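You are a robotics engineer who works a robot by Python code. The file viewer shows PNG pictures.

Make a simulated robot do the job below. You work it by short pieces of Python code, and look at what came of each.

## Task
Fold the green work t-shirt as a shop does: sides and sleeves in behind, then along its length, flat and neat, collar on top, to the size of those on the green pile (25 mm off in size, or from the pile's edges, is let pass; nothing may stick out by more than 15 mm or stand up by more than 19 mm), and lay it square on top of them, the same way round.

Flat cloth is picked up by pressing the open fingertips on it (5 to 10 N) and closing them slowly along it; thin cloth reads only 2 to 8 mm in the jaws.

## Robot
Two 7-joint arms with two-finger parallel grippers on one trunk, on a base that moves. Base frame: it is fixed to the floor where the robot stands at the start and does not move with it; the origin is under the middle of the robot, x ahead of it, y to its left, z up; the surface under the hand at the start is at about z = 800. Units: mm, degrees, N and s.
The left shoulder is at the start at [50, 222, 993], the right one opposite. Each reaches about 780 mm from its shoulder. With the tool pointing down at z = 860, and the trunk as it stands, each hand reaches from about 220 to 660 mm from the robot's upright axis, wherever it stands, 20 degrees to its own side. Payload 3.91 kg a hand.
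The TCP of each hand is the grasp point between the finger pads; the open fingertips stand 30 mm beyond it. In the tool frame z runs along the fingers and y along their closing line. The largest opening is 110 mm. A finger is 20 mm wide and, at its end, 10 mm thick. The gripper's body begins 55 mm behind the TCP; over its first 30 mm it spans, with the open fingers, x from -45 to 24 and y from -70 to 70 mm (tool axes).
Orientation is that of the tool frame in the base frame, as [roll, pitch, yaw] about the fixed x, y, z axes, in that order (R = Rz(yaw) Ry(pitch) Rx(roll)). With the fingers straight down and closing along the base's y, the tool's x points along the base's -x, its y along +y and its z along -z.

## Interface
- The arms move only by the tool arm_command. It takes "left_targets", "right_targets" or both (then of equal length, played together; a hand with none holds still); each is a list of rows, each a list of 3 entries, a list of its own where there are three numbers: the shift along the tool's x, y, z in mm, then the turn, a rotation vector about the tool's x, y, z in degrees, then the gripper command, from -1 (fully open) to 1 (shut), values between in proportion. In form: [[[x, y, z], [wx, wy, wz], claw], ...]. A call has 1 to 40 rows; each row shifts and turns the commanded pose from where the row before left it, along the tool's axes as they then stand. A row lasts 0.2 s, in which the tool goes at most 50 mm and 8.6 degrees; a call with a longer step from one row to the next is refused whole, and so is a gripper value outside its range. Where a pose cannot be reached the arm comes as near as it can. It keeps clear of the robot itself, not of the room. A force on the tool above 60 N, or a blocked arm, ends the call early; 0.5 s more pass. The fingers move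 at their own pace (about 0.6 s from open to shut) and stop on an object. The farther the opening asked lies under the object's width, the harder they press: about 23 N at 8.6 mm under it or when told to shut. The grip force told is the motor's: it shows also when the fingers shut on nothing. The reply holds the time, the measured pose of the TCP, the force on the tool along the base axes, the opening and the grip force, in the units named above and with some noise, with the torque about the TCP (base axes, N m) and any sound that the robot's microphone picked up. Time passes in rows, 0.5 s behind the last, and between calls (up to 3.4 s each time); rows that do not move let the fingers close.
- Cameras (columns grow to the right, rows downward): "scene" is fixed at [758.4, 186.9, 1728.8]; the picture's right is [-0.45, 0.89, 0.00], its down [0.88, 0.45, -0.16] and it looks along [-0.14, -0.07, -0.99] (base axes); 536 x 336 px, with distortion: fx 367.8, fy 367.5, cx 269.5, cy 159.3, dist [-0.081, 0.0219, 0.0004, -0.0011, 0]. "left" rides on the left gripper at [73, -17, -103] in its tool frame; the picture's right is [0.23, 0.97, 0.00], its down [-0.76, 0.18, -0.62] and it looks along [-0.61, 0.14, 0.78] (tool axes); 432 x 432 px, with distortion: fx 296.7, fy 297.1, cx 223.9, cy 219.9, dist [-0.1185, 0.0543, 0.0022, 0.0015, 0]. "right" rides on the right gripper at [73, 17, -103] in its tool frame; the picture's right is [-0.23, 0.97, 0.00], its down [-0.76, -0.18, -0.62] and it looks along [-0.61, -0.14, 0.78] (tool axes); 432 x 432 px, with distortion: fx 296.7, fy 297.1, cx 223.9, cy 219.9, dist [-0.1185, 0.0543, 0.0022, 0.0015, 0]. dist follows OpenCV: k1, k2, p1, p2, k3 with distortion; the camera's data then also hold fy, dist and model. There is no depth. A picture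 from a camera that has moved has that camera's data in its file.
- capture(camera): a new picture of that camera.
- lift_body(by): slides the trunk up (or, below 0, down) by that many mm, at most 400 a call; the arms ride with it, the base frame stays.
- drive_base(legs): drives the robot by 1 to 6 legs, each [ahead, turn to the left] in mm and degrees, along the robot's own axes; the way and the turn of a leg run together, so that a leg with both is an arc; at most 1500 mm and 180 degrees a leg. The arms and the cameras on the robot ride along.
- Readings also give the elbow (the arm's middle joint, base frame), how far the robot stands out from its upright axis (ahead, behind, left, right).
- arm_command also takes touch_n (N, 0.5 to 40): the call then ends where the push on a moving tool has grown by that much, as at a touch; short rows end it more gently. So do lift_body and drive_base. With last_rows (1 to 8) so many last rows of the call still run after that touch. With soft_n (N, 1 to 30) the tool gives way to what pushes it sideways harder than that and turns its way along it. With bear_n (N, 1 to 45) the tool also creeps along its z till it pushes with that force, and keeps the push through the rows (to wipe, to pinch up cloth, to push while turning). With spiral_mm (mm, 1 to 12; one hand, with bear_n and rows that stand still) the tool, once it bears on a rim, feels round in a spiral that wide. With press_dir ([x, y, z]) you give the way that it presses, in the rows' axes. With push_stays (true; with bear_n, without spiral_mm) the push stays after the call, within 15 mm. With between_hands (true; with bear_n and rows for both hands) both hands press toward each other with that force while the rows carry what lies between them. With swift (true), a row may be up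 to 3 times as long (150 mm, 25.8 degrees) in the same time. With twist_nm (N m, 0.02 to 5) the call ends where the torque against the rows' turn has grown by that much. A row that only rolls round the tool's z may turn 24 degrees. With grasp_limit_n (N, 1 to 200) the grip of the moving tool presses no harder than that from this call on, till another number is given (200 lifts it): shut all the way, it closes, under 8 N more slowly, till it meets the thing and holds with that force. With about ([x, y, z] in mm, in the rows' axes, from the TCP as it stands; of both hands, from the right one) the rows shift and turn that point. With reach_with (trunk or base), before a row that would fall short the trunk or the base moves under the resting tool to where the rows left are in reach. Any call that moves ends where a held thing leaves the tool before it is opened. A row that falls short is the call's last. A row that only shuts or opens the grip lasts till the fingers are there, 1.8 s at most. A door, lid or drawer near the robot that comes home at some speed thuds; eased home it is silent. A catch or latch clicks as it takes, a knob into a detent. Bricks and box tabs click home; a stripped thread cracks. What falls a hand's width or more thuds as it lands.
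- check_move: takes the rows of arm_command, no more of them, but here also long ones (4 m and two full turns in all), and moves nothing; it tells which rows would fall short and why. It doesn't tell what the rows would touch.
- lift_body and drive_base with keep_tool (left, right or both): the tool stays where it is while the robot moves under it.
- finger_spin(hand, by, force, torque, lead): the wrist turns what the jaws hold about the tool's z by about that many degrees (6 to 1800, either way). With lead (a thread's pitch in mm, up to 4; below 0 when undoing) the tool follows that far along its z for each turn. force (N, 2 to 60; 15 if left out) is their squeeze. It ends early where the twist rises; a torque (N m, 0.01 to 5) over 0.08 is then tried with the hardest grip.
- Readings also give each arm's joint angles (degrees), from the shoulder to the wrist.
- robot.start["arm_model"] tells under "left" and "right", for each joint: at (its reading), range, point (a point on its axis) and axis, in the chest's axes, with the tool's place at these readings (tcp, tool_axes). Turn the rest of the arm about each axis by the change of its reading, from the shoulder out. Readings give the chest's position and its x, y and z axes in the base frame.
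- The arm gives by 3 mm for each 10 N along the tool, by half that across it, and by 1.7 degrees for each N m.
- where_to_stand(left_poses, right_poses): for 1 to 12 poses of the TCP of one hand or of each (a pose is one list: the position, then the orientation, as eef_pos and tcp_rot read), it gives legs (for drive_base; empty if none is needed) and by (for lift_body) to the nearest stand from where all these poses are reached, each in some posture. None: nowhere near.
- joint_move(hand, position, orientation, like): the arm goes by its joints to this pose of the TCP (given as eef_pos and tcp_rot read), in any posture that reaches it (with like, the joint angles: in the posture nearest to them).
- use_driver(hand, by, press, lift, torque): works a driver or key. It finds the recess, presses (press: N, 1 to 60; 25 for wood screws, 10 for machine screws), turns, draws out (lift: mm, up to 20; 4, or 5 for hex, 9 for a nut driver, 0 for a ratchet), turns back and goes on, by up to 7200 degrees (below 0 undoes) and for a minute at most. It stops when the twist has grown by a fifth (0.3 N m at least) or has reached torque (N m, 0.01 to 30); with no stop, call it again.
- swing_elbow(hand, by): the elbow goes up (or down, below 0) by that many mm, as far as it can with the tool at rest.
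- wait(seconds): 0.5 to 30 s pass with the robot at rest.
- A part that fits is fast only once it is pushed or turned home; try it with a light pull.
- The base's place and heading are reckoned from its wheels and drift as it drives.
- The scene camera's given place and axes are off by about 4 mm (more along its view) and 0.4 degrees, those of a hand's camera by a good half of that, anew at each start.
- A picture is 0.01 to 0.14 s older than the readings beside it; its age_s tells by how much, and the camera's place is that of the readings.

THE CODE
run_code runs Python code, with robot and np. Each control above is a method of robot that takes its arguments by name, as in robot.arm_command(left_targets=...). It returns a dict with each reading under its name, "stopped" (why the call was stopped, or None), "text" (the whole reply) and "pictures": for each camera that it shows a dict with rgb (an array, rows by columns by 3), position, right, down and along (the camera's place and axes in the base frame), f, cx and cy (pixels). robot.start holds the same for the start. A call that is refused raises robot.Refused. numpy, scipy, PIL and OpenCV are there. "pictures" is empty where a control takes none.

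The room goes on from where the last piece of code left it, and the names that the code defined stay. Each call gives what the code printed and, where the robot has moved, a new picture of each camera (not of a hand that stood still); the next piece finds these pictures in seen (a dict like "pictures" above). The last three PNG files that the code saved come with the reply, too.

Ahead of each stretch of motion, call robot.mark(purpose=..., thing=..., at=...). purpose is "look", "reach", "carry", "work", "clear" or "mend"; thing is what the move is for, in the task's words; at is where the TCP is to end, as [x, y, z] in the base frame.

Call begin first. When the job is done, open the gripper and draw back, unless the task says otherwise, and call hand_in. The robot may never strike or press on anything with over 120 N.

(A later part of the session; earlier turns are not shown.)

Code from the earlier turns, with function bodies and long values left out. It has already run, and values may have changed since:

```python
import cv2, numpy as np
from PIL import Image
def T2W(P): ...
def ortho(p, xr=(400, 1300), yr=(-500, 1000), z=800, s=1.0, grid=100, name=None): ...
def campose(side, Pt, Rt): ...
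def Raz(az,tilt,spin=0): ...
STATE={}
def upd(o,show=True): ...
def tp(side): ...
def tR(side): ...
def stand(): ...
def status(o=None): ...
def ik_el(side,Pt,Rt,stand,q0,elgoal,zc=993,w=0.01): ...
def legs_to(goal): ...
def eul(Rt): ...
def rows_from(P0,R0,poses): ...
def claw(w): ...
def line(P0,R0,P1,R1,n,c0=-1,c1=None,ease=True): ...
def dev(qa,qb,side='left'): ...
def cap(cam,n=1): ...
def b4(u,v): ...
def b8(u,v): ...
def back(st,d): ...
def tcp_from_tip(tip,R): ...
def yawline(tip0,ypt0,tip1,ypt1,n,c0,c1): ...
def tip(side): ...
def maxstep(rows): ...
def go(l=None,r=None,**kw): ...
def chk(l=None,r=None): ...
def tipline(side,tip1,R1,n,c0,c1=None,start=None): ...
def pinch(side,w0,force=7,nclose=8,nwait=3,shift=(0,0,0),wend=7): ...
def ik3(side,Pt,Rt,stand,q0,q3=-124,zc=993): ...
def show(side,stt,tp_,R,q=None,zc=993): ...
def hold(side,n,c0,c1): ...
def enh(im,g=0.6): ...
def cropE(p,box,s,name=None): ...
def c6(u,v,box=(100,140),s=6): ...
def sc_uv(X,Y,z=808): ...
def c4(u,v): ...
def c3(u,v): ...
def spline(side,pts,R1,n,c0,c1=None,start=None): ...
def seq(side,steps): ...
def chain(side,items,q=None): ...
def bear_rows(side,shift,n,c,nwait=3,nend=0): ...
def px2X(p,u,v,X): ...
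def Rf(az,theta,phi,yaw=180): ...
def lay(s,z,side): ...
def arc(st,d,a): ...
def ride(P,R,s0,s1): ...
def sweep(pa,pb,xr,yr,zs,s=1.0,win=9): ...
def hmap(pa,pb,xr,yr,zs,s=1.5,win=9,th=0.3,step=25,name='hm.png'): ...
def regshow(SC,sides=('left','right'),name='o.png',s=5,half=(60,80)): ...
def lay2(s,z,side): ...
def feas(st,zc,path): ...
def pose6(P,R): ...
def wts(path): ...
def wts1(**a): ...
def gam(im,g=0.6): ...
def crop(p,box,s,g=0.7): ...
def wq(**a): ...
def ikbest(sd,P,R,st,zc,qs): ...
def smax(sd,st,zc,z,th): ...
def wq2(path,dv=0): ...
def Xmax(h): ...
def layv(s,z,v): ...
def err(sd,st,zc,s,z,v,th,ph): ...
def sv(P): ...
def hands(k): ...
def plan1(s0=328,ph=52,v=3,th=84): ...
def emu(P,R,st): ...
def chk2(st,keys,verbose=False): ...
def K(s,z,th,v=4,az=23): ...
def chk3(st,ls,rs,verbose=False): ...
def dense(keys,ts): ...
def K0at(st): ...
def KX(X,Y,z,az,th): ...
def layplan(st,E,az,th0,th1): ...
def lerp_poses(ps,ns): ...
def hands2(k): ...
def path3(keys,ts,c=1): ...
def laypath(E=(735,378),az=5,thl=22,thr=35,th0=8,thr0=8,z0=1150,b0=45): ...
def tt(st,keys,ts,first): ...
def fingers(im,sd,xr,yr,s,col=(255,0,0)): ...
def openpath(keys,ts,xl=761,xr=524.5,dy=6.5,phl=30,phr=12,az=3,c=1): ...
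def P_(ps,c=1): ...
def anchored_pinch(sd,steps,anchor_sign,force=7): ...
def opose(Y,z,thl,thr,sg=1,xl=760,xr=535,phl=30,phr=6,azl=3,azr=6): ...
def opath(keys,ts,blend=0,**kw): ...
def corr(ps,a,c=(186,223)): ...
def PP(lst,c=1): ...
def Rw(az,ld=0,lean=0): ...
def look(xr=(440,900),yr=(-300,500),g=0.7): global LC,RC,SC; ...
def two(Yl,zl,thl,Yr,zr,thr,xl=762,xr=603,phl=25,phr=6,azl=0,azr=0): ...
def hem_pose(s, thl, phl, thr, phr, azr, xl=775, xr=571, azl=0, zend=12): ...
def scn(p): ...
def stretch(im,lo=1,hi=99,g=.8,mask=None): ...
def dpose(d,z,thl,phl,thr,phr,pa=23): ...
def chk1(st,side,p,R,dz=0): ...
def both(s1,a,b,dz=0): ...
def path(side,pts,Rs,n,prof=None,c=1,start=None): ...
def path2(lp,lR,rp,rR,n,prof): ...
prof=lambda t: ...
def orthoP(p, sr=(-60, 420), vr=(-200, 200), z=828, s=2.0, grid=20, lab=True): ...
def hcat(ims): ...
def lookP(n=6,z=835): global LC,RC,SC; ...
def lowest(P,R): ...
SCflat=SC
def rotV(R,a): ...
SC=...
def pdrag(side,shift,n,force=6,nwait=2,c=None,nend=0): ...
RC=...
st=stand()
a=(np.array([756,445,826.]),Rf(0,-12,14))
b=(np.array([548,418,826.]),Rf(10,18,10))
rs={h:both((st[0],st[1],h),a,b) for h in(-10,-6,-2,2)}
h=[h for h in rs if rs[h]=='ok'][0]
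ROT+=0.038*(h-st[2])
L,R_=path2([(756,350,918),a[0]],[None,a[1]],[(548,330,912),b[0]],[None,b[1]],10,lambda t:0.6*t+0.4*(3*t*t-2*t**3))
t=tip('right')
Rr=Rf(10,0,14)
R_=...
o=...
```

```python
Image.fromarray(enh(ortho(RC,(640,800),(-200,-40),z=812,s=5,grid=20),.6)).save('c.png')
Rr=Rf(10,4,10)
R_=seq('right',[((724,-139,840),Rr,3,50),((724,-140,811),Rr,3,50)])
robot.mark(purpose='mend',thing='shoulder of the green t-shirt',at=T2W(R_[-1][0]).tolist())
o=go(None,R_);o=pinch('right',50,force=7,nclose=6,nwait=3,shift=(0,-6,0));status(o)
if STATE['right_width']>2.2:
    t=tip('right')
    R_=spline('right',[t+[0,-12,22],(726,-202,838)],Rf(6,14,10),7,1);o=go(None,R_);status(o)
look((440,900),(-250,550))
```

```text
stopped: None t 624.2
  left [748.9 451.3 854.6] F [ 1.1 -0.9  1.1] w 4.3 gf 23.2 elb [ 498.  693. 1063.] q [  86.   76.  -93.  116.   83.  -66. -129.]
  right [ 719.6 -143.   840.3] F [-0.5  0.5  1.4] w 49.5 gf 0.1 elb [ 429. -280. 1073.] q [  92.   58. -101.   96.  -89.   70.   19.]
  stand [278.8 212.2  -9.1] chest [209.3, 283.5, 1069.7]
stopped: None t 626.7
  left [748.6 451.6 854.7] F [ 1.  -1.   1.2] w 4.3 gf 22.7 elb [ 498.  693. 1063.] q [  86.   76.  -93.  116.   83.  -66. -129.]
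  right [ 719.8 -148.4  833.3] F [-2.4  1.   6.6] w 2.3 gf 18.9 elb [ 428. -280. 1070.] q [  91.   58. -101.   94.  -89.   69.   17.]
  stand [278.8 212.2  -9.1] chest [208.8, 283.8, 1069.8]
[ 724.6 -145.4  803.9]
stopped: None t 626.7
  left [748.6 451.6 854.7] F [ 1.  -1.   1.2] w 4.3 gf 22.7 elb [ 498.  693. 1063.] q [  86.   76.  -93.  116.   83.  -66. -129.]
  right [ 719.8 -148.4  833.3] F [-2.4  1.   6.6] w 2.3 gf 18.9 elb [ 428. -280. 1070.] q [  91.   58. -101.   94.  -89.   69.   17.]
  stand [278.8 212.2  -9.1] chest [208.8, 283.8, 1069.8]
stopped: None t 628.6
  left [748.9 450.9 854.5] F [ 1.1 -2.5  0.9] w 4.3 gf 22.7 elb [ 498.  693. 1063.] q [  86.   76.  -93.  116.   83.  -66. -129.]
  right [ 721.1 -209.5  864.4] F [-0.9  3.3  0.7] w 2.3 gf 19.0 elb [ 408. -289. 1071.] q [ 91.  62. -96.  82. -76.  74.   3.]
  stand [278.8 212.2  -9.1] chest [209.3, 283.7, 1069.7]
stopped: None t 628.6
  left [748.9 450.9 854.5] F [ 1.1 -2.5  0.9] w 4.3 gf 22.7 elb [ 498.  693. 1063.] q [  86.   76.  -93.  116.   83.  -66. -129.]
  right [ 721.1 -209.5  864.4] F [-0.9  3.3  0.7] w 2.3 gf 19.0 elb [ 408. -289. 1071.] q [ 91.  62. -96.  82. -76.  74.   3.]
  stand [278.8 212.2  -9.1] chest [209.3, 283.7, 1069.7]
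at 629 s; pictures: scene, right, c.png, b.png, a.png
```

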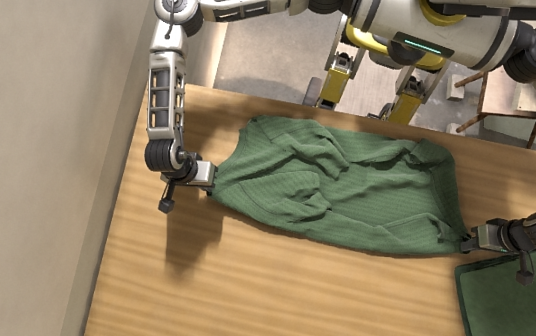

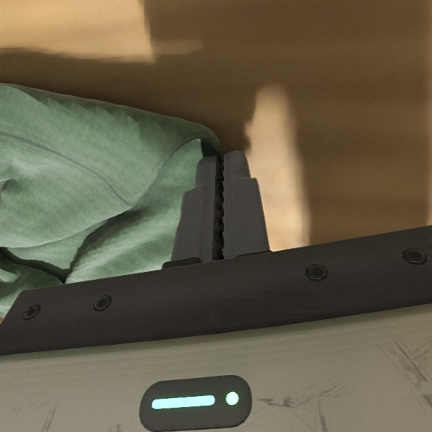

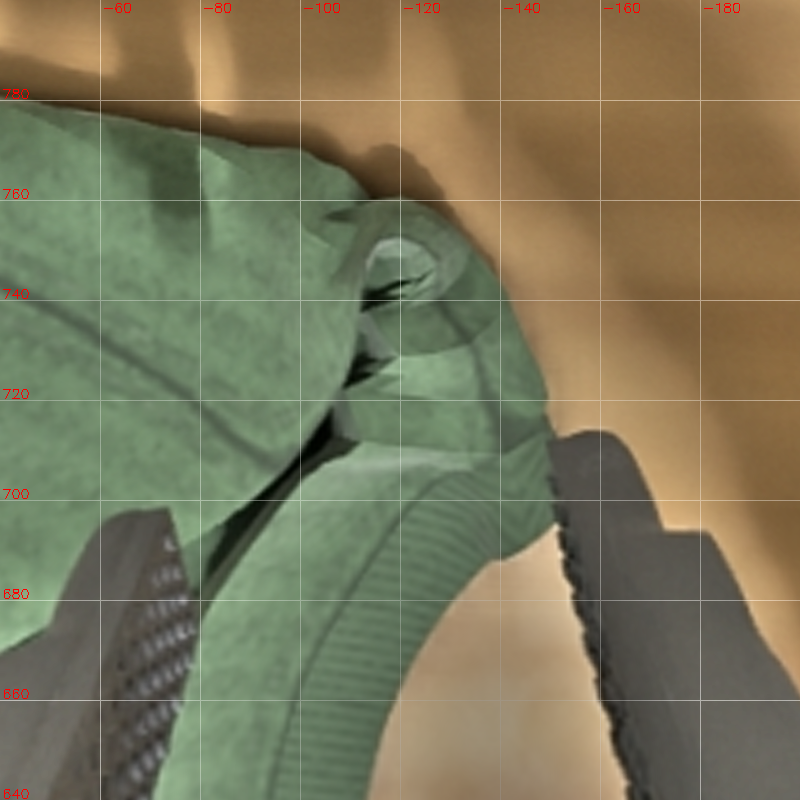

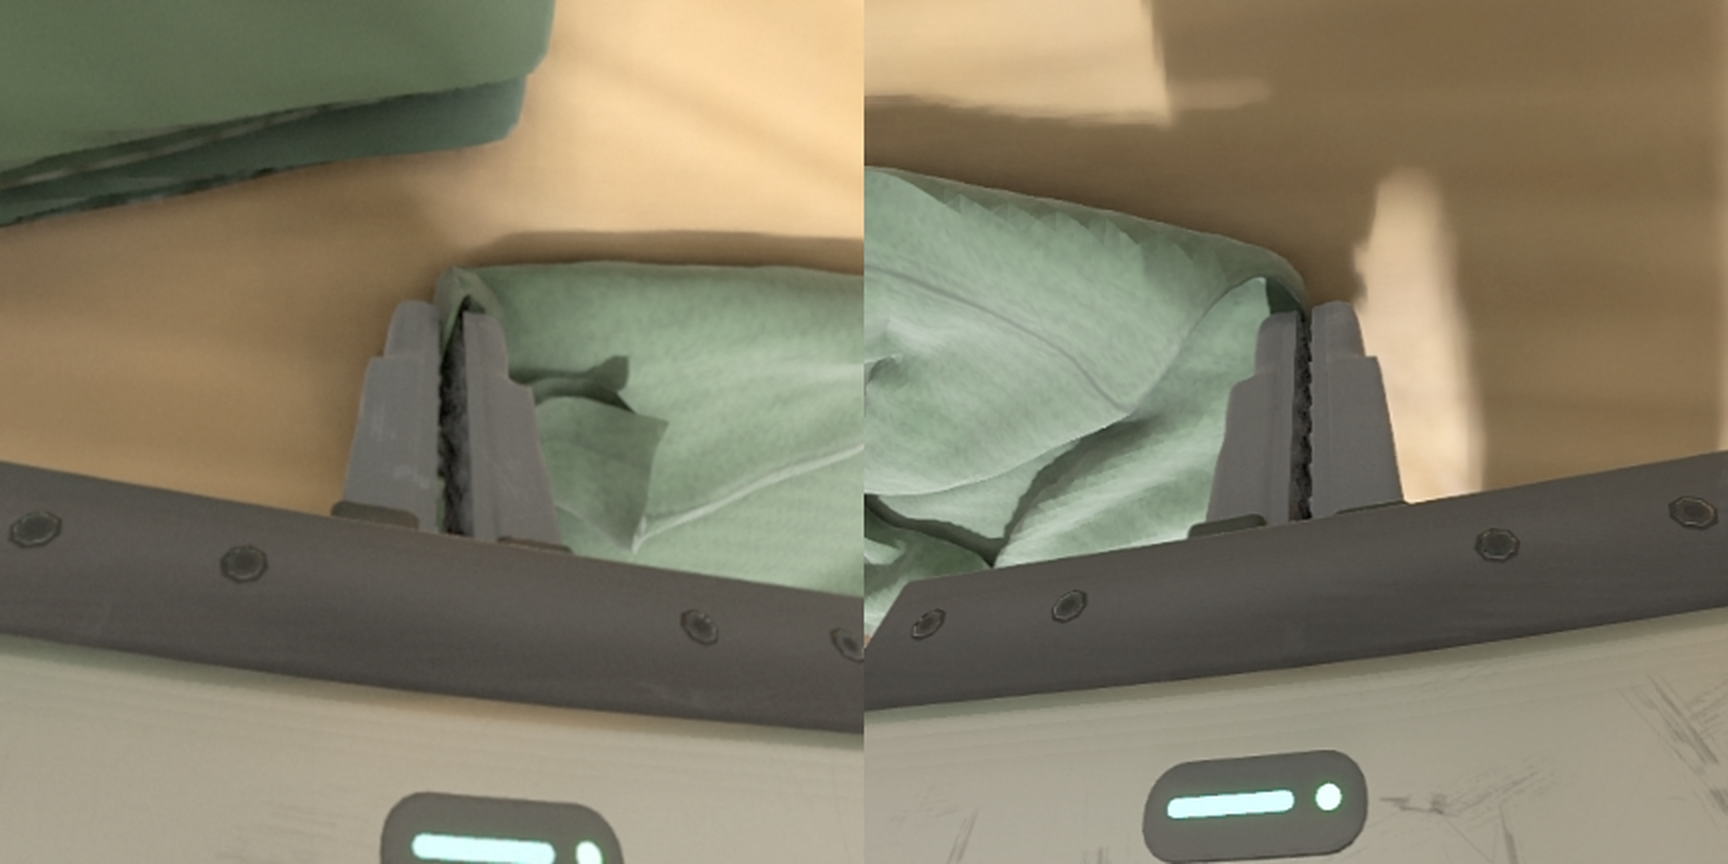

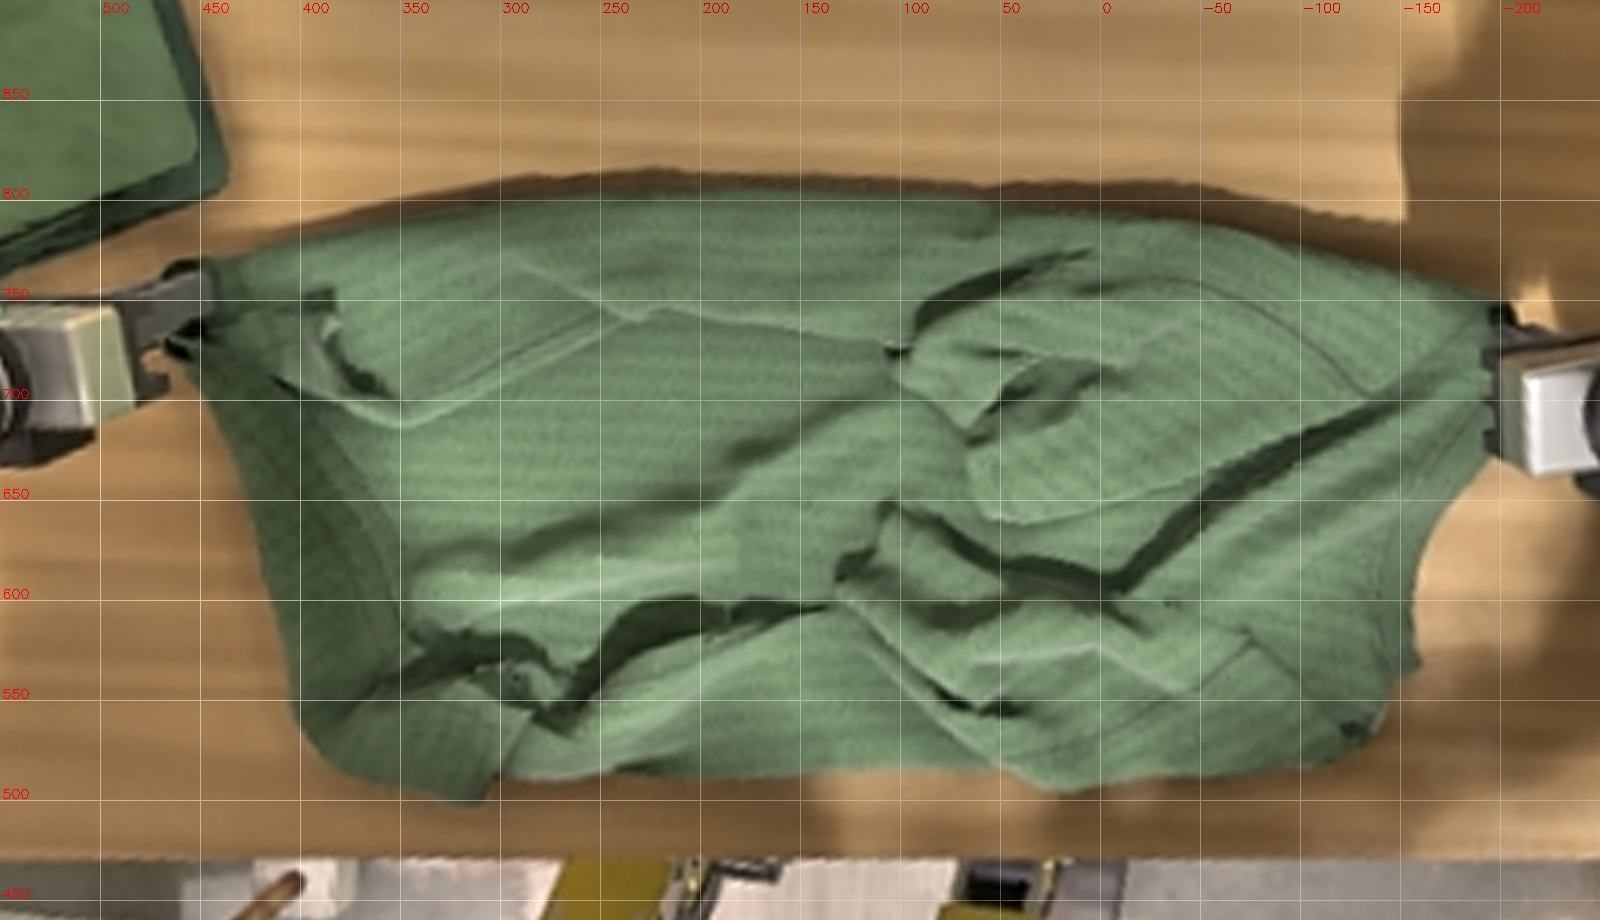

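```python
import inspect
status()
look((440,900),(-250,550))
```

```text
  left [748.9 450.9 854.5] F [ 1.1 -2.5  0.9] w 4.3 gf 22.7 elb [ 498.  693. 1063.] q [  86.   76.  -93.  116.   83.  -66. -129.]
  right [ 721.1 -209.5  864.4] F [-0.9  3.3  0.7] w 2.3 gf 19.0 elb [ 408. -289. 1071.] q [ 91.  62. -96.  82. -76.  74.   3.]
  stand [278.8 212.2  -9.1] chest [209.3, 283.7, 1069.7]
at 632 s; pictures: b.png, a.png
```

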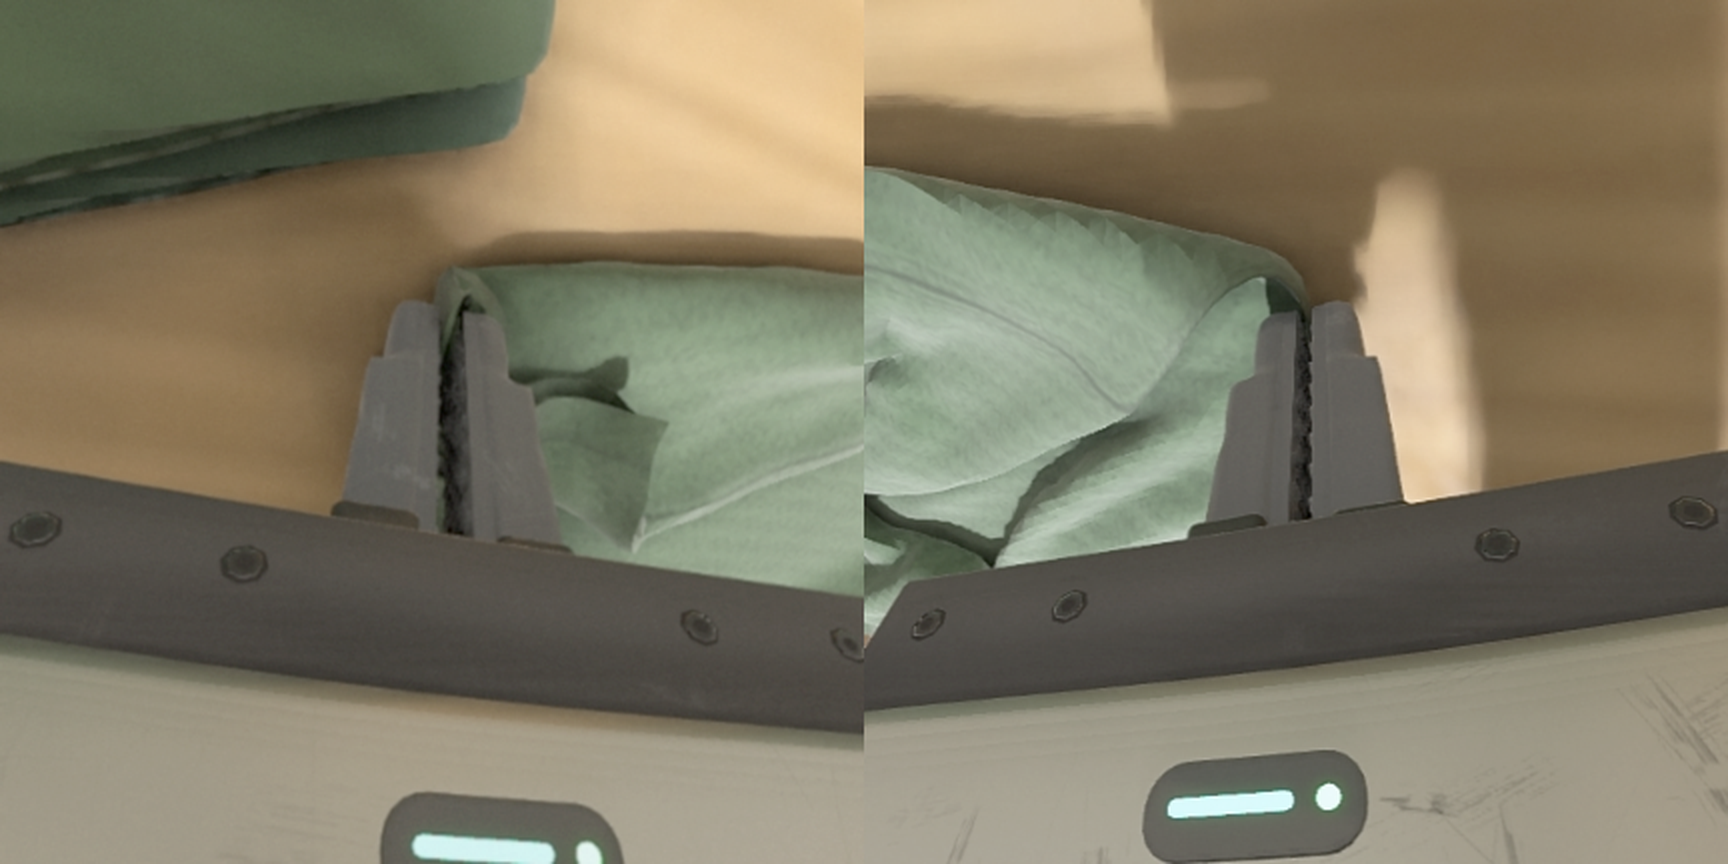

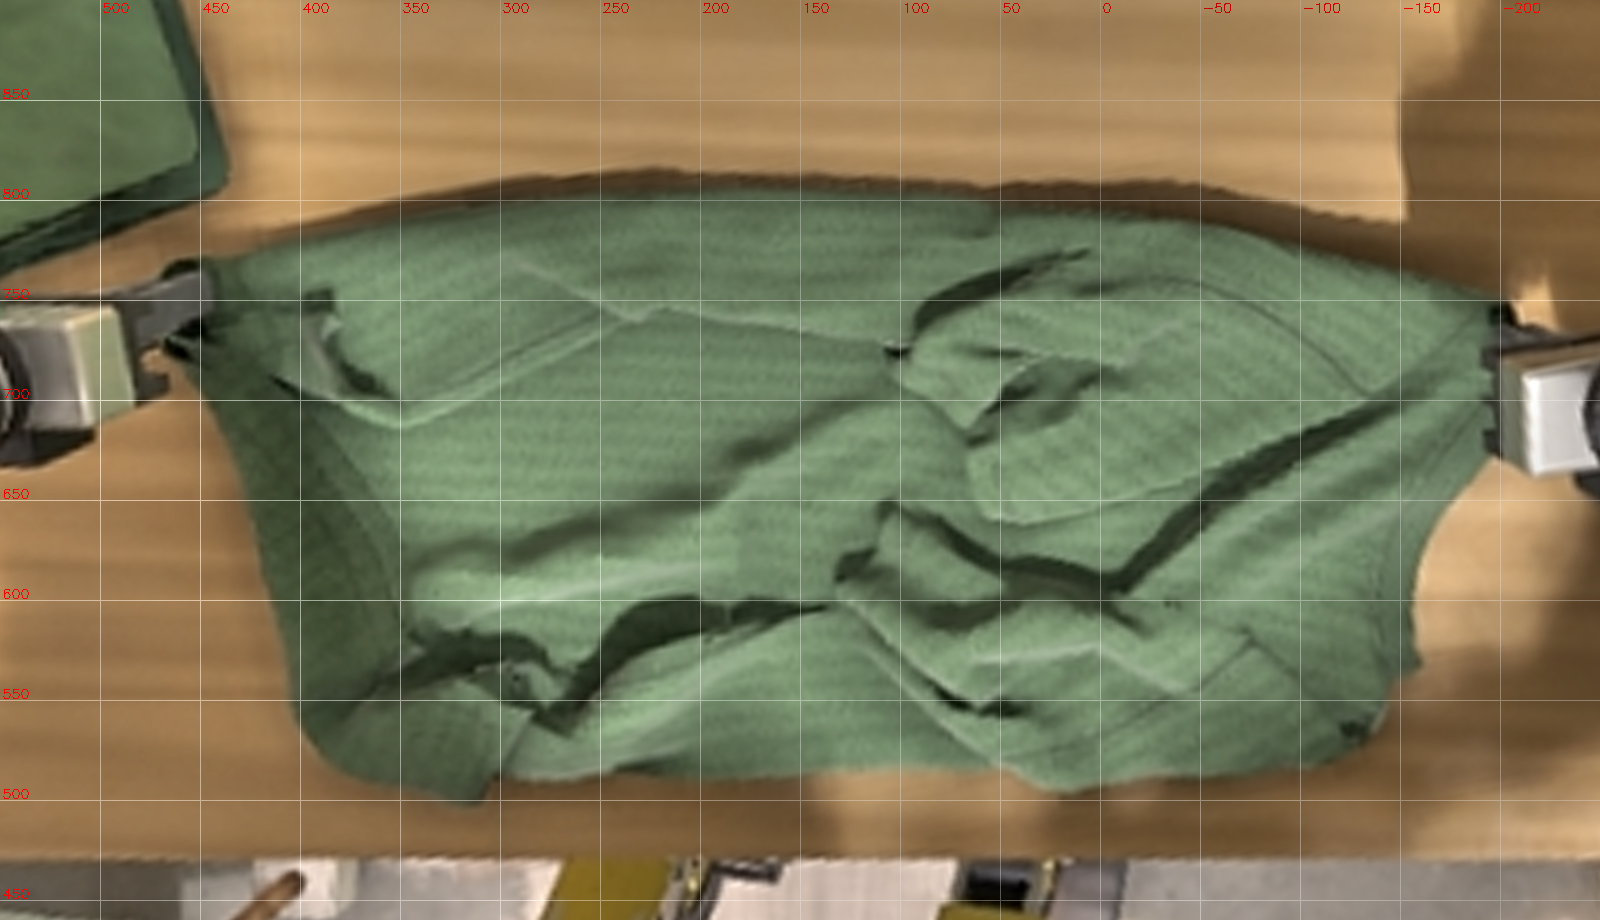

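```python
print(robot.start['pictures'].keys())
p0=robot.start['pictures']['scene']
print({k:(v if k!='rgb' else v.shape) for k,v in p0.items()})
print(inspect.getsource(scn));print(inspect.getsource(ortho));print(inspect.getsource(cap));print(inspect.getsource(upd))
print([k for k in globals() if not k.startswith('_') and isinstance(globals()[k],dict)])
Image.fromarray(p0['rgb']).resize((1608,1008),Image.LANCZOS).save('c.png')
```

```text
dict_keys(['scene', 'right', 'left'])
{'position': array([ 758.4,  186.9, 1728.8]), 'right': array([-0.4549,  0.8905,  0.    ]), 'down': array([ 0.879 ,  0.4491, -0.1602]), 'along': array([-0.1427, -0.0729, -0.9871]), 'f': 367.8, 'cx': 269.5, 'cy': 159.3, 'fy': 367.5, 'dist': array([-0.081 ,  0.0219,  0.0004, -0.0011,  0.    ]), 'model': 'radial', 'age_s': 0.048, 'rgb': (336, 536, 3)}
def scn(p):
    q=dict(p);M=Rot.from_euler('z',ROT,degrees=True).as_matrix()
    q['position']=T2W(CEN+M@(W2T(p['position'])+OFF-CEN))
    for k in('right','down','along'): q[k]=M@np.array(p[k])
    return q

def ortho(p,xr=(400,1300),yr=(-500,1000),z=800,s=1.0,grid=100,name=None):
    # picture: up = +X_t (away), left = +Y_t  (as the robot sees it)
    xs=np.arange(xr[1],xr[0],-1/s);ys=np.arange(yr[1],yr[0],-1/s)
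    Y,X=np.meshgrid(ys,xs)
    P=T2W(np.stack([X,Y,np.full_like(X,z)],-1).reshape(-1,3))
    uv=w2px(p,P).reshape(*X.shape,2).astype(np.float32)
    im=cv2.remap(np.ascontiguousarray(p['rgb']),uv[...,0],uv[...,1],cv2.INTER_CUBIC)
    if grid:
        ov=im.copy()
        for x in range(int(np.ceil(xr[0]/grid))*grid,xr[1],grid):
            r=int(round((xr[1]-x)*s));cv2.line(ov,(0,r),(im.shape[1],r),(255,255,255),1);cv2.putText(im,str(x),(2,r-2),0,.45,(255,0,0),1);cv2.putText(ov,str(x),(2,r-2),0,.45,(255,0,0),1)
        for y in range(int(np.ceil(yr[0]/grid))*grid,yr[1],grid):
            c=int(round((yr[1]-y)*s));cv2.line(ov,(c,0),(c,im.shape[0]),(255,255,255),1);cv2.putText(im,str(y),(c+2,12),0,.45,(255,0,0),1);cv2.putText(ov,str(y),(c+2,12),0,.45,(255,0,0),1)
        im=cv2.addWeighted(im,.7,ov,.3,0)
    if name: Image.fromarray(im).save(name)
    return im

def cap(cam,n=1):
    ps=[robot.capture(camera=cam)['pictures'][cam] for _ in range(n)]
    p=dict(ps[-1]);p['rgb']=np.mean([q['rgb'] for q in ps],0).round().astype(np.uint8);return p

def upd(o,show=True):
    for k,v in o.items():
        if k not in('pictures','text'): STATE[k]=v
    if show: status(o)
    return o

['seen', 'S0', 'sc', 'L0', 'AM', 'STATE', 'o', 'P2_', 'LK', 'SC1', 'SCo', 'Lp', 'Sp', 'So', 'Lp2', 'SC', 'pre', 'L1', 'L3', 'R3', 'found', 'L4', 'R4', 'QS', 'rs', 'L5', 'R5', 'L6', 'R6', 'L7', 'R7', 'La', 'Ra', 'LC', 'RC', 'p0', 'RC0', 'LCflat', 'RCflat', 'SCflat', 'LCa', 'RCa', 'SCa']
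at 632 s; pictures: c.png
```

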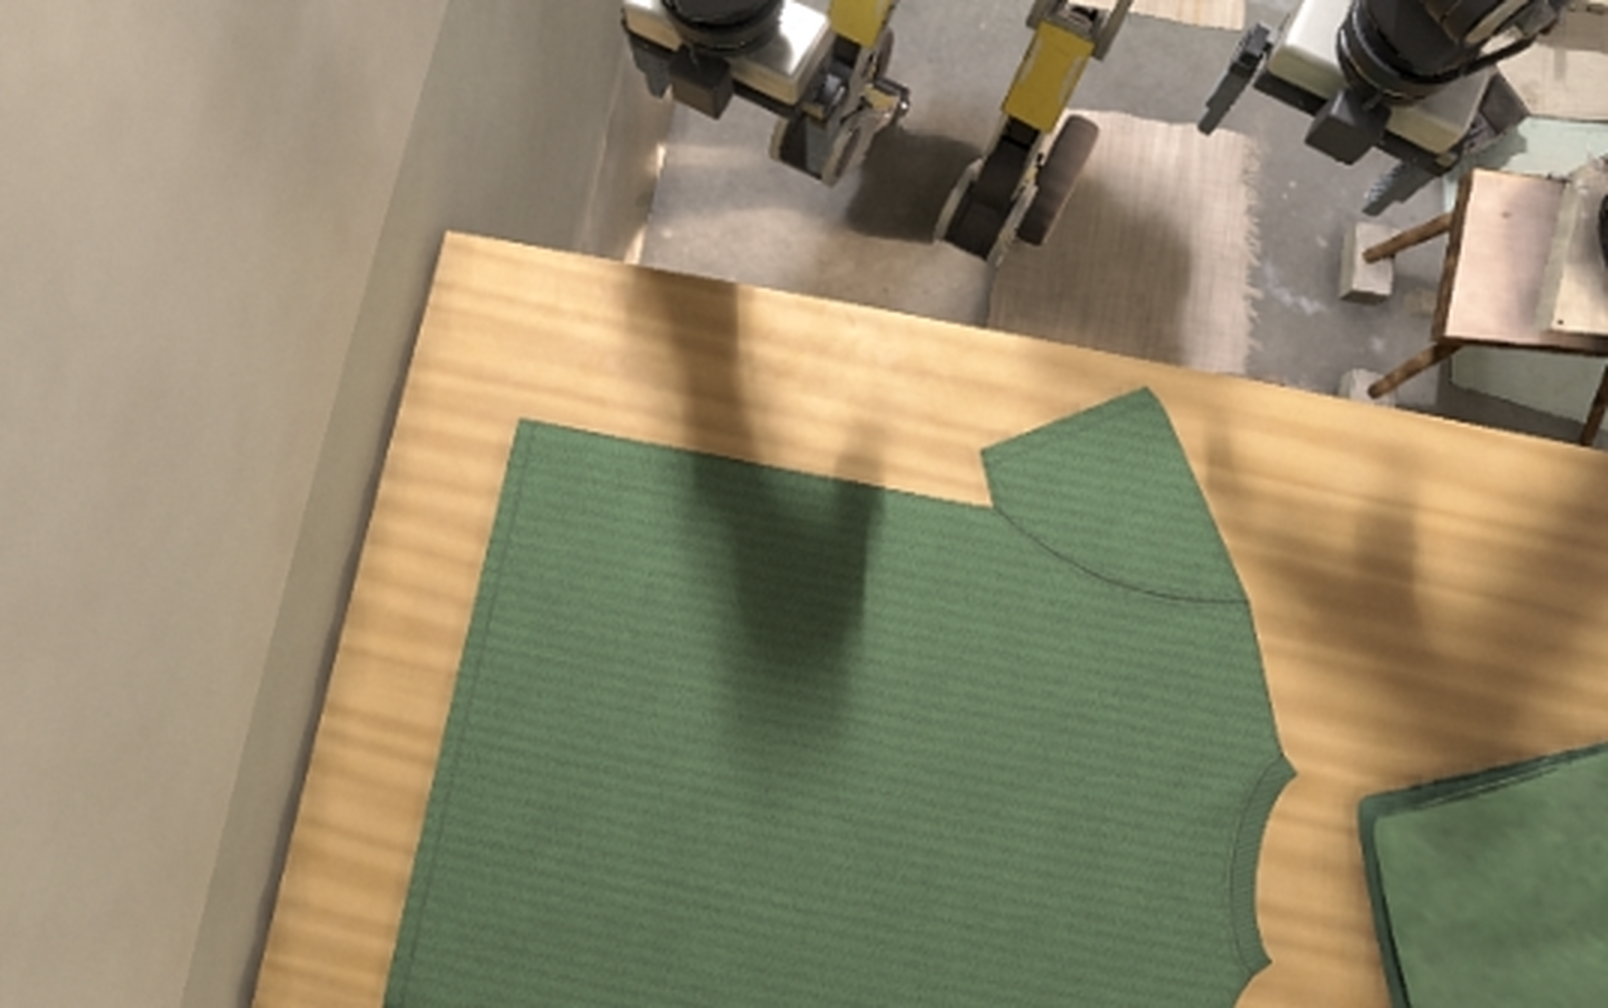

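```python
im=ortho(p0,(440,1100),(-350,500),z=802,s=1.6,grid=50);Image.fromarray(im).save('c.png')
im=ortho(scn(SCflat),(440,900),(-250,550),z=808,s=2,grid=50);Image.fromarray(enh(im,.7)).save('d.png')
```

```text
at 632 s; pictures: c.png, d.png
```

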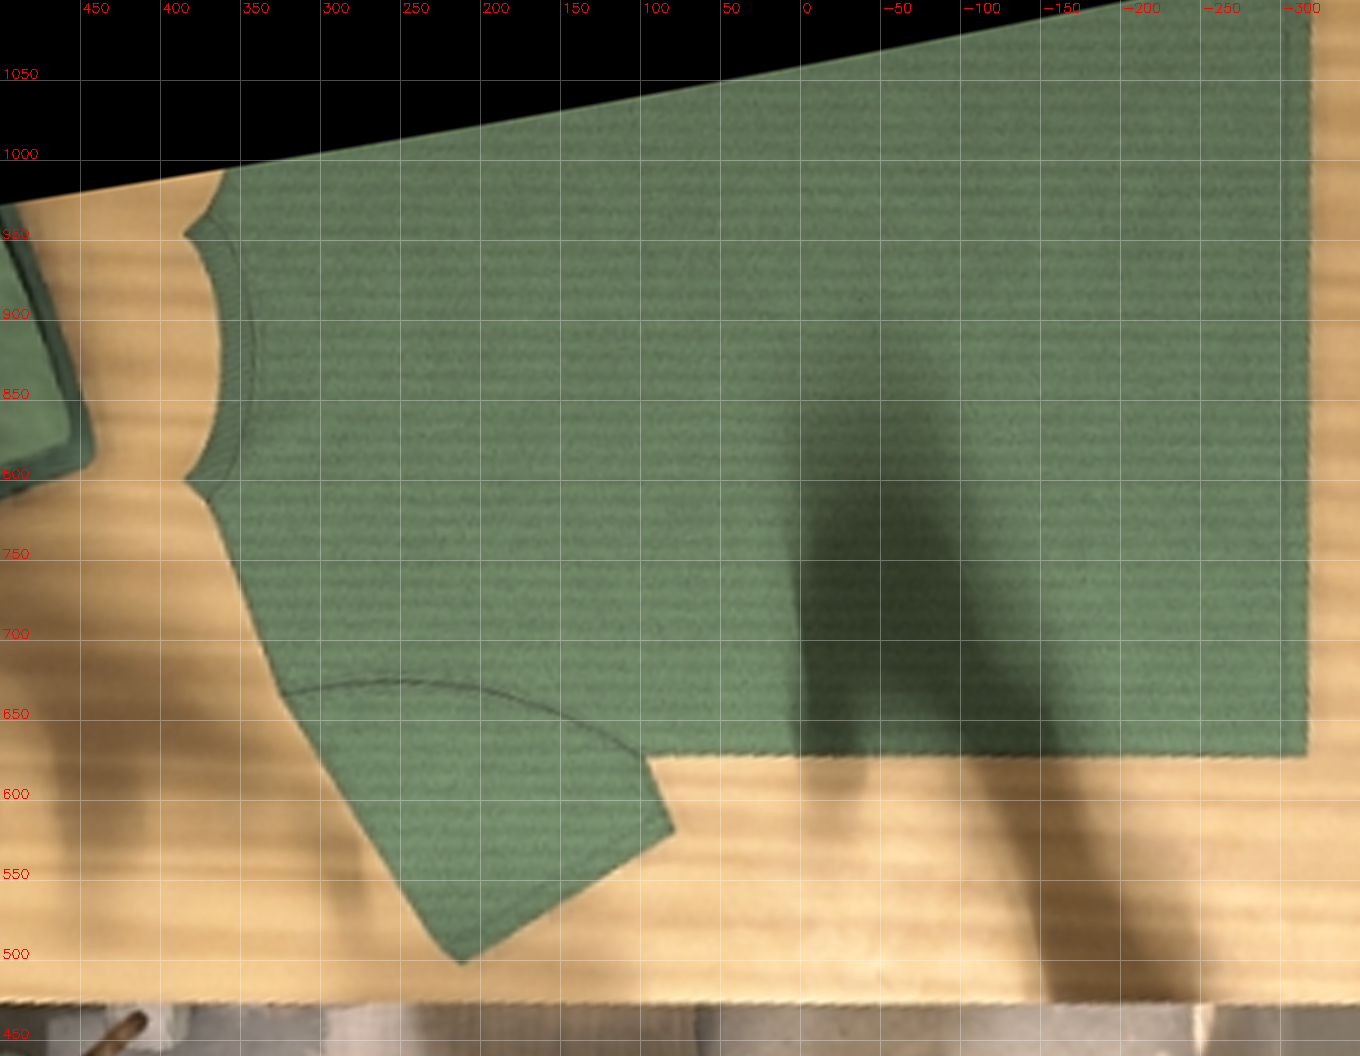

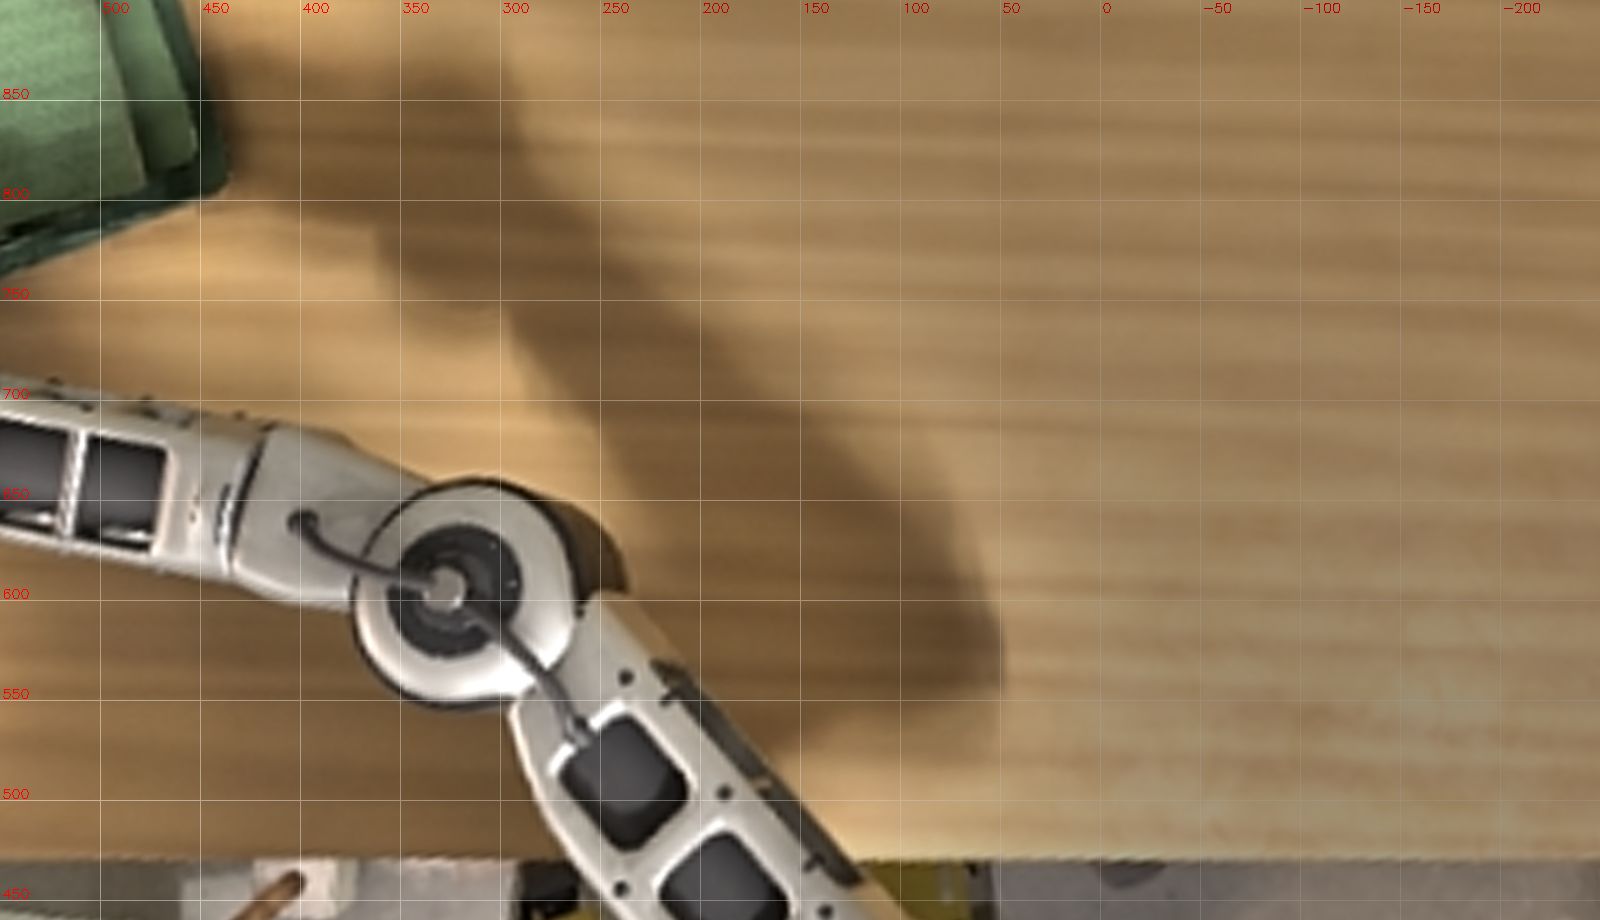

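```python
print(tip('left').round(1),tip('right').round(1))
r=seq('right',[((750,-198,812),Rf(6,14,12),2,0),((752,-198,804),Rf(6,14,12),1,0),((752,-198,804),Rf(6,14,12),2,26),((745,-212,850),Rf(4,14,10),2,34),((560,-160,880),Rf(-10,10,0),6,44),((540,-140,860),Rf(-14,8,0),2,44)])
l=seq('left',[((766,445,816),Rf(0,-12,14),2,0),((768,445,812),Rf(0,-12,14),1,0),((768,445,812),Rf(0,-12,14),12,0)])
print(len(l),len(r));chk(l,r)
```

```text
[756.3 444.7 826.1] [ 725.5 -202.   835.7]
15 15
L (np.float64(7.0), np.float64(0.22))
R (np.float64(32.0), np.float64(2.65))
every row is in reach
at 632 s; pictures: scene
```

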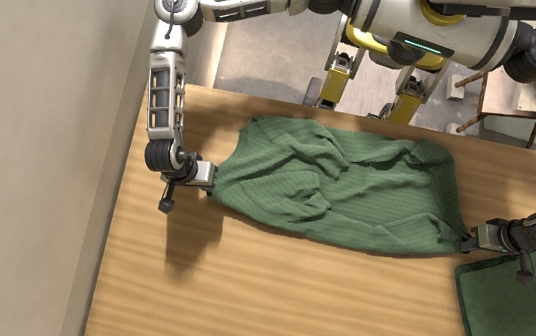

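```python
r=seq('right',[((748,-198,816),Rf(6,14,12),2,0),((752,-198,809),Rf(6,14,12),1,0),((752,-198,809),Rf(6,14,12),2,24),((747,-214,852),Rf(4,14,10),2,32),((560,-165,880),Rf(-10,10,0),6,44),((540,-145,862),Rf(-14,8,0),2,44)])
robot.mark(purpose='mend',thing='green t-shirt, near shoulder',at=T2W(r[-1][0]).tolist())
o=go(l,r);look((440,900),(-250,550))
```

```text
stopped: None t 636.1
  left [760.3 451.  842.5] F [ 0.7 -0.2  4.1] w 4.3 gf 23.1 elb [ 507.  687. 1060.] q [  85.   74.  -93.  112.   83.  -65. -130.]
  right [ 538.8 -149.7  891. ] F [0.7 0.7 1.5] w 44.1 gf 0.0 elb [ 277. -312. 1072.] q [ 99.  88. -97. 129. -83.  85.  46.]
  stand [278.8 212.2  -9.1] chest [209.1, 283.3, 1069.9]
at 636 s; pictures: scene, right, left, b.png, a.png
```

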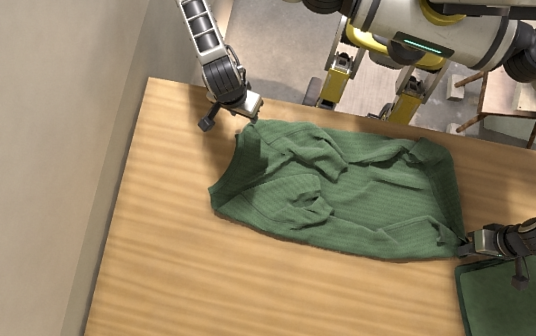

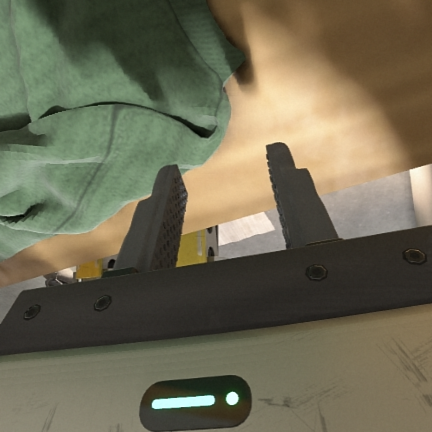

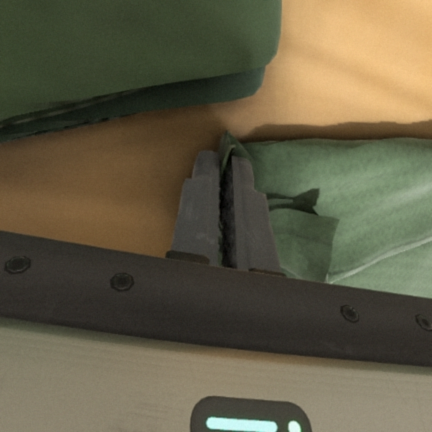

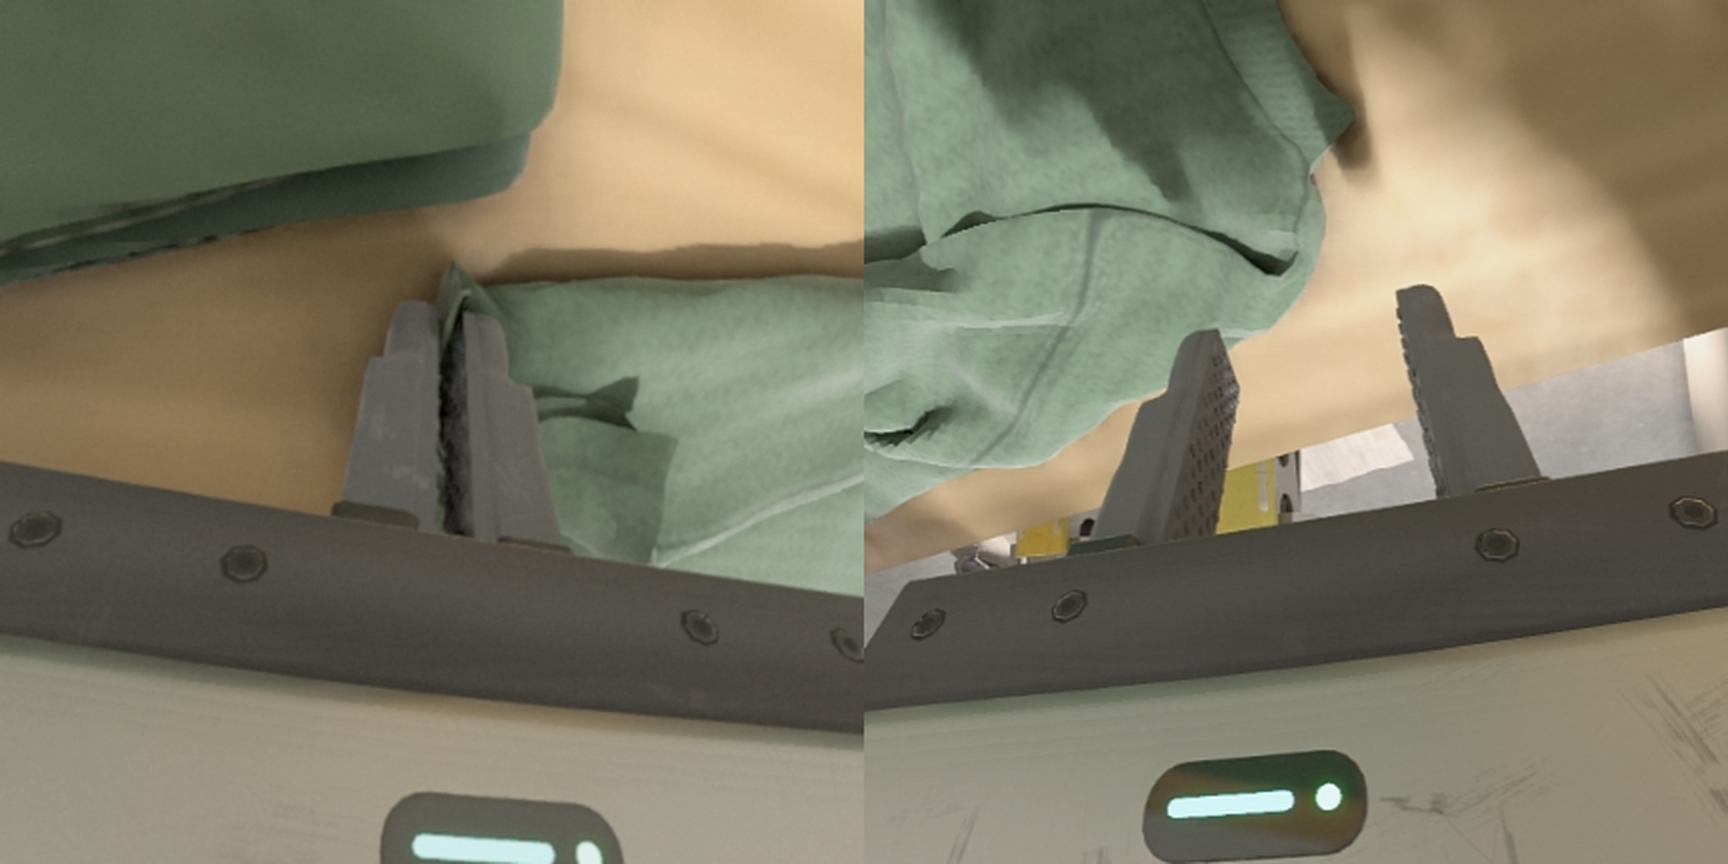

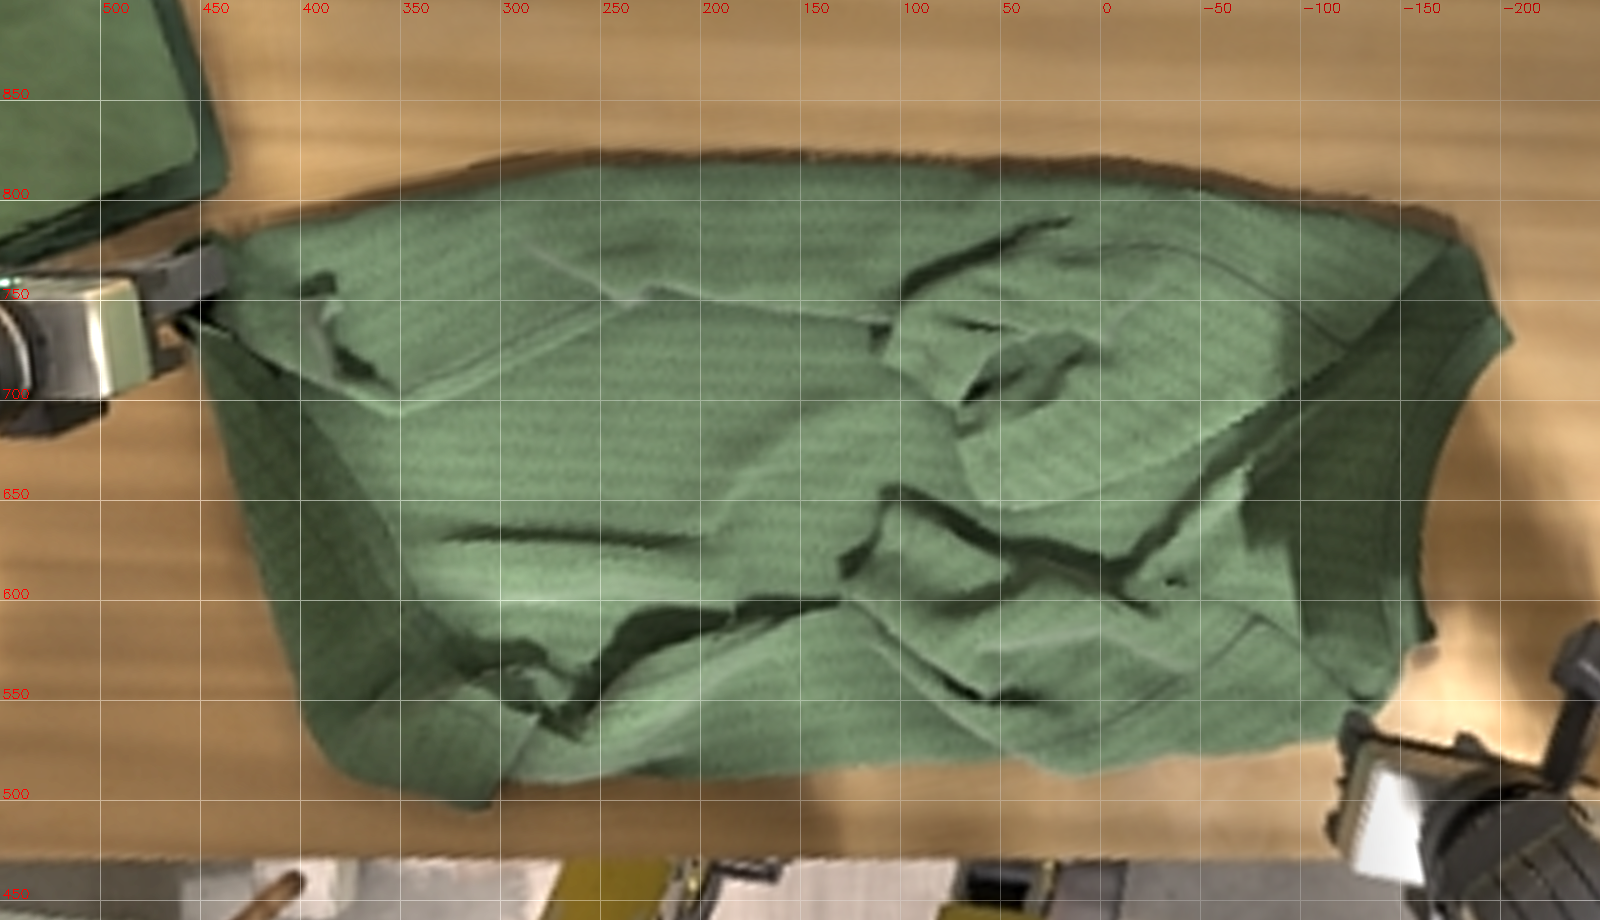

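```python
Z,C=hmap(RC,scn(SC),(480,680),(-200,0),np.arange(798,845,1.5),s=2.6,win=25,step=20)
```

```text
at 636 s; pictures: hm.png
```

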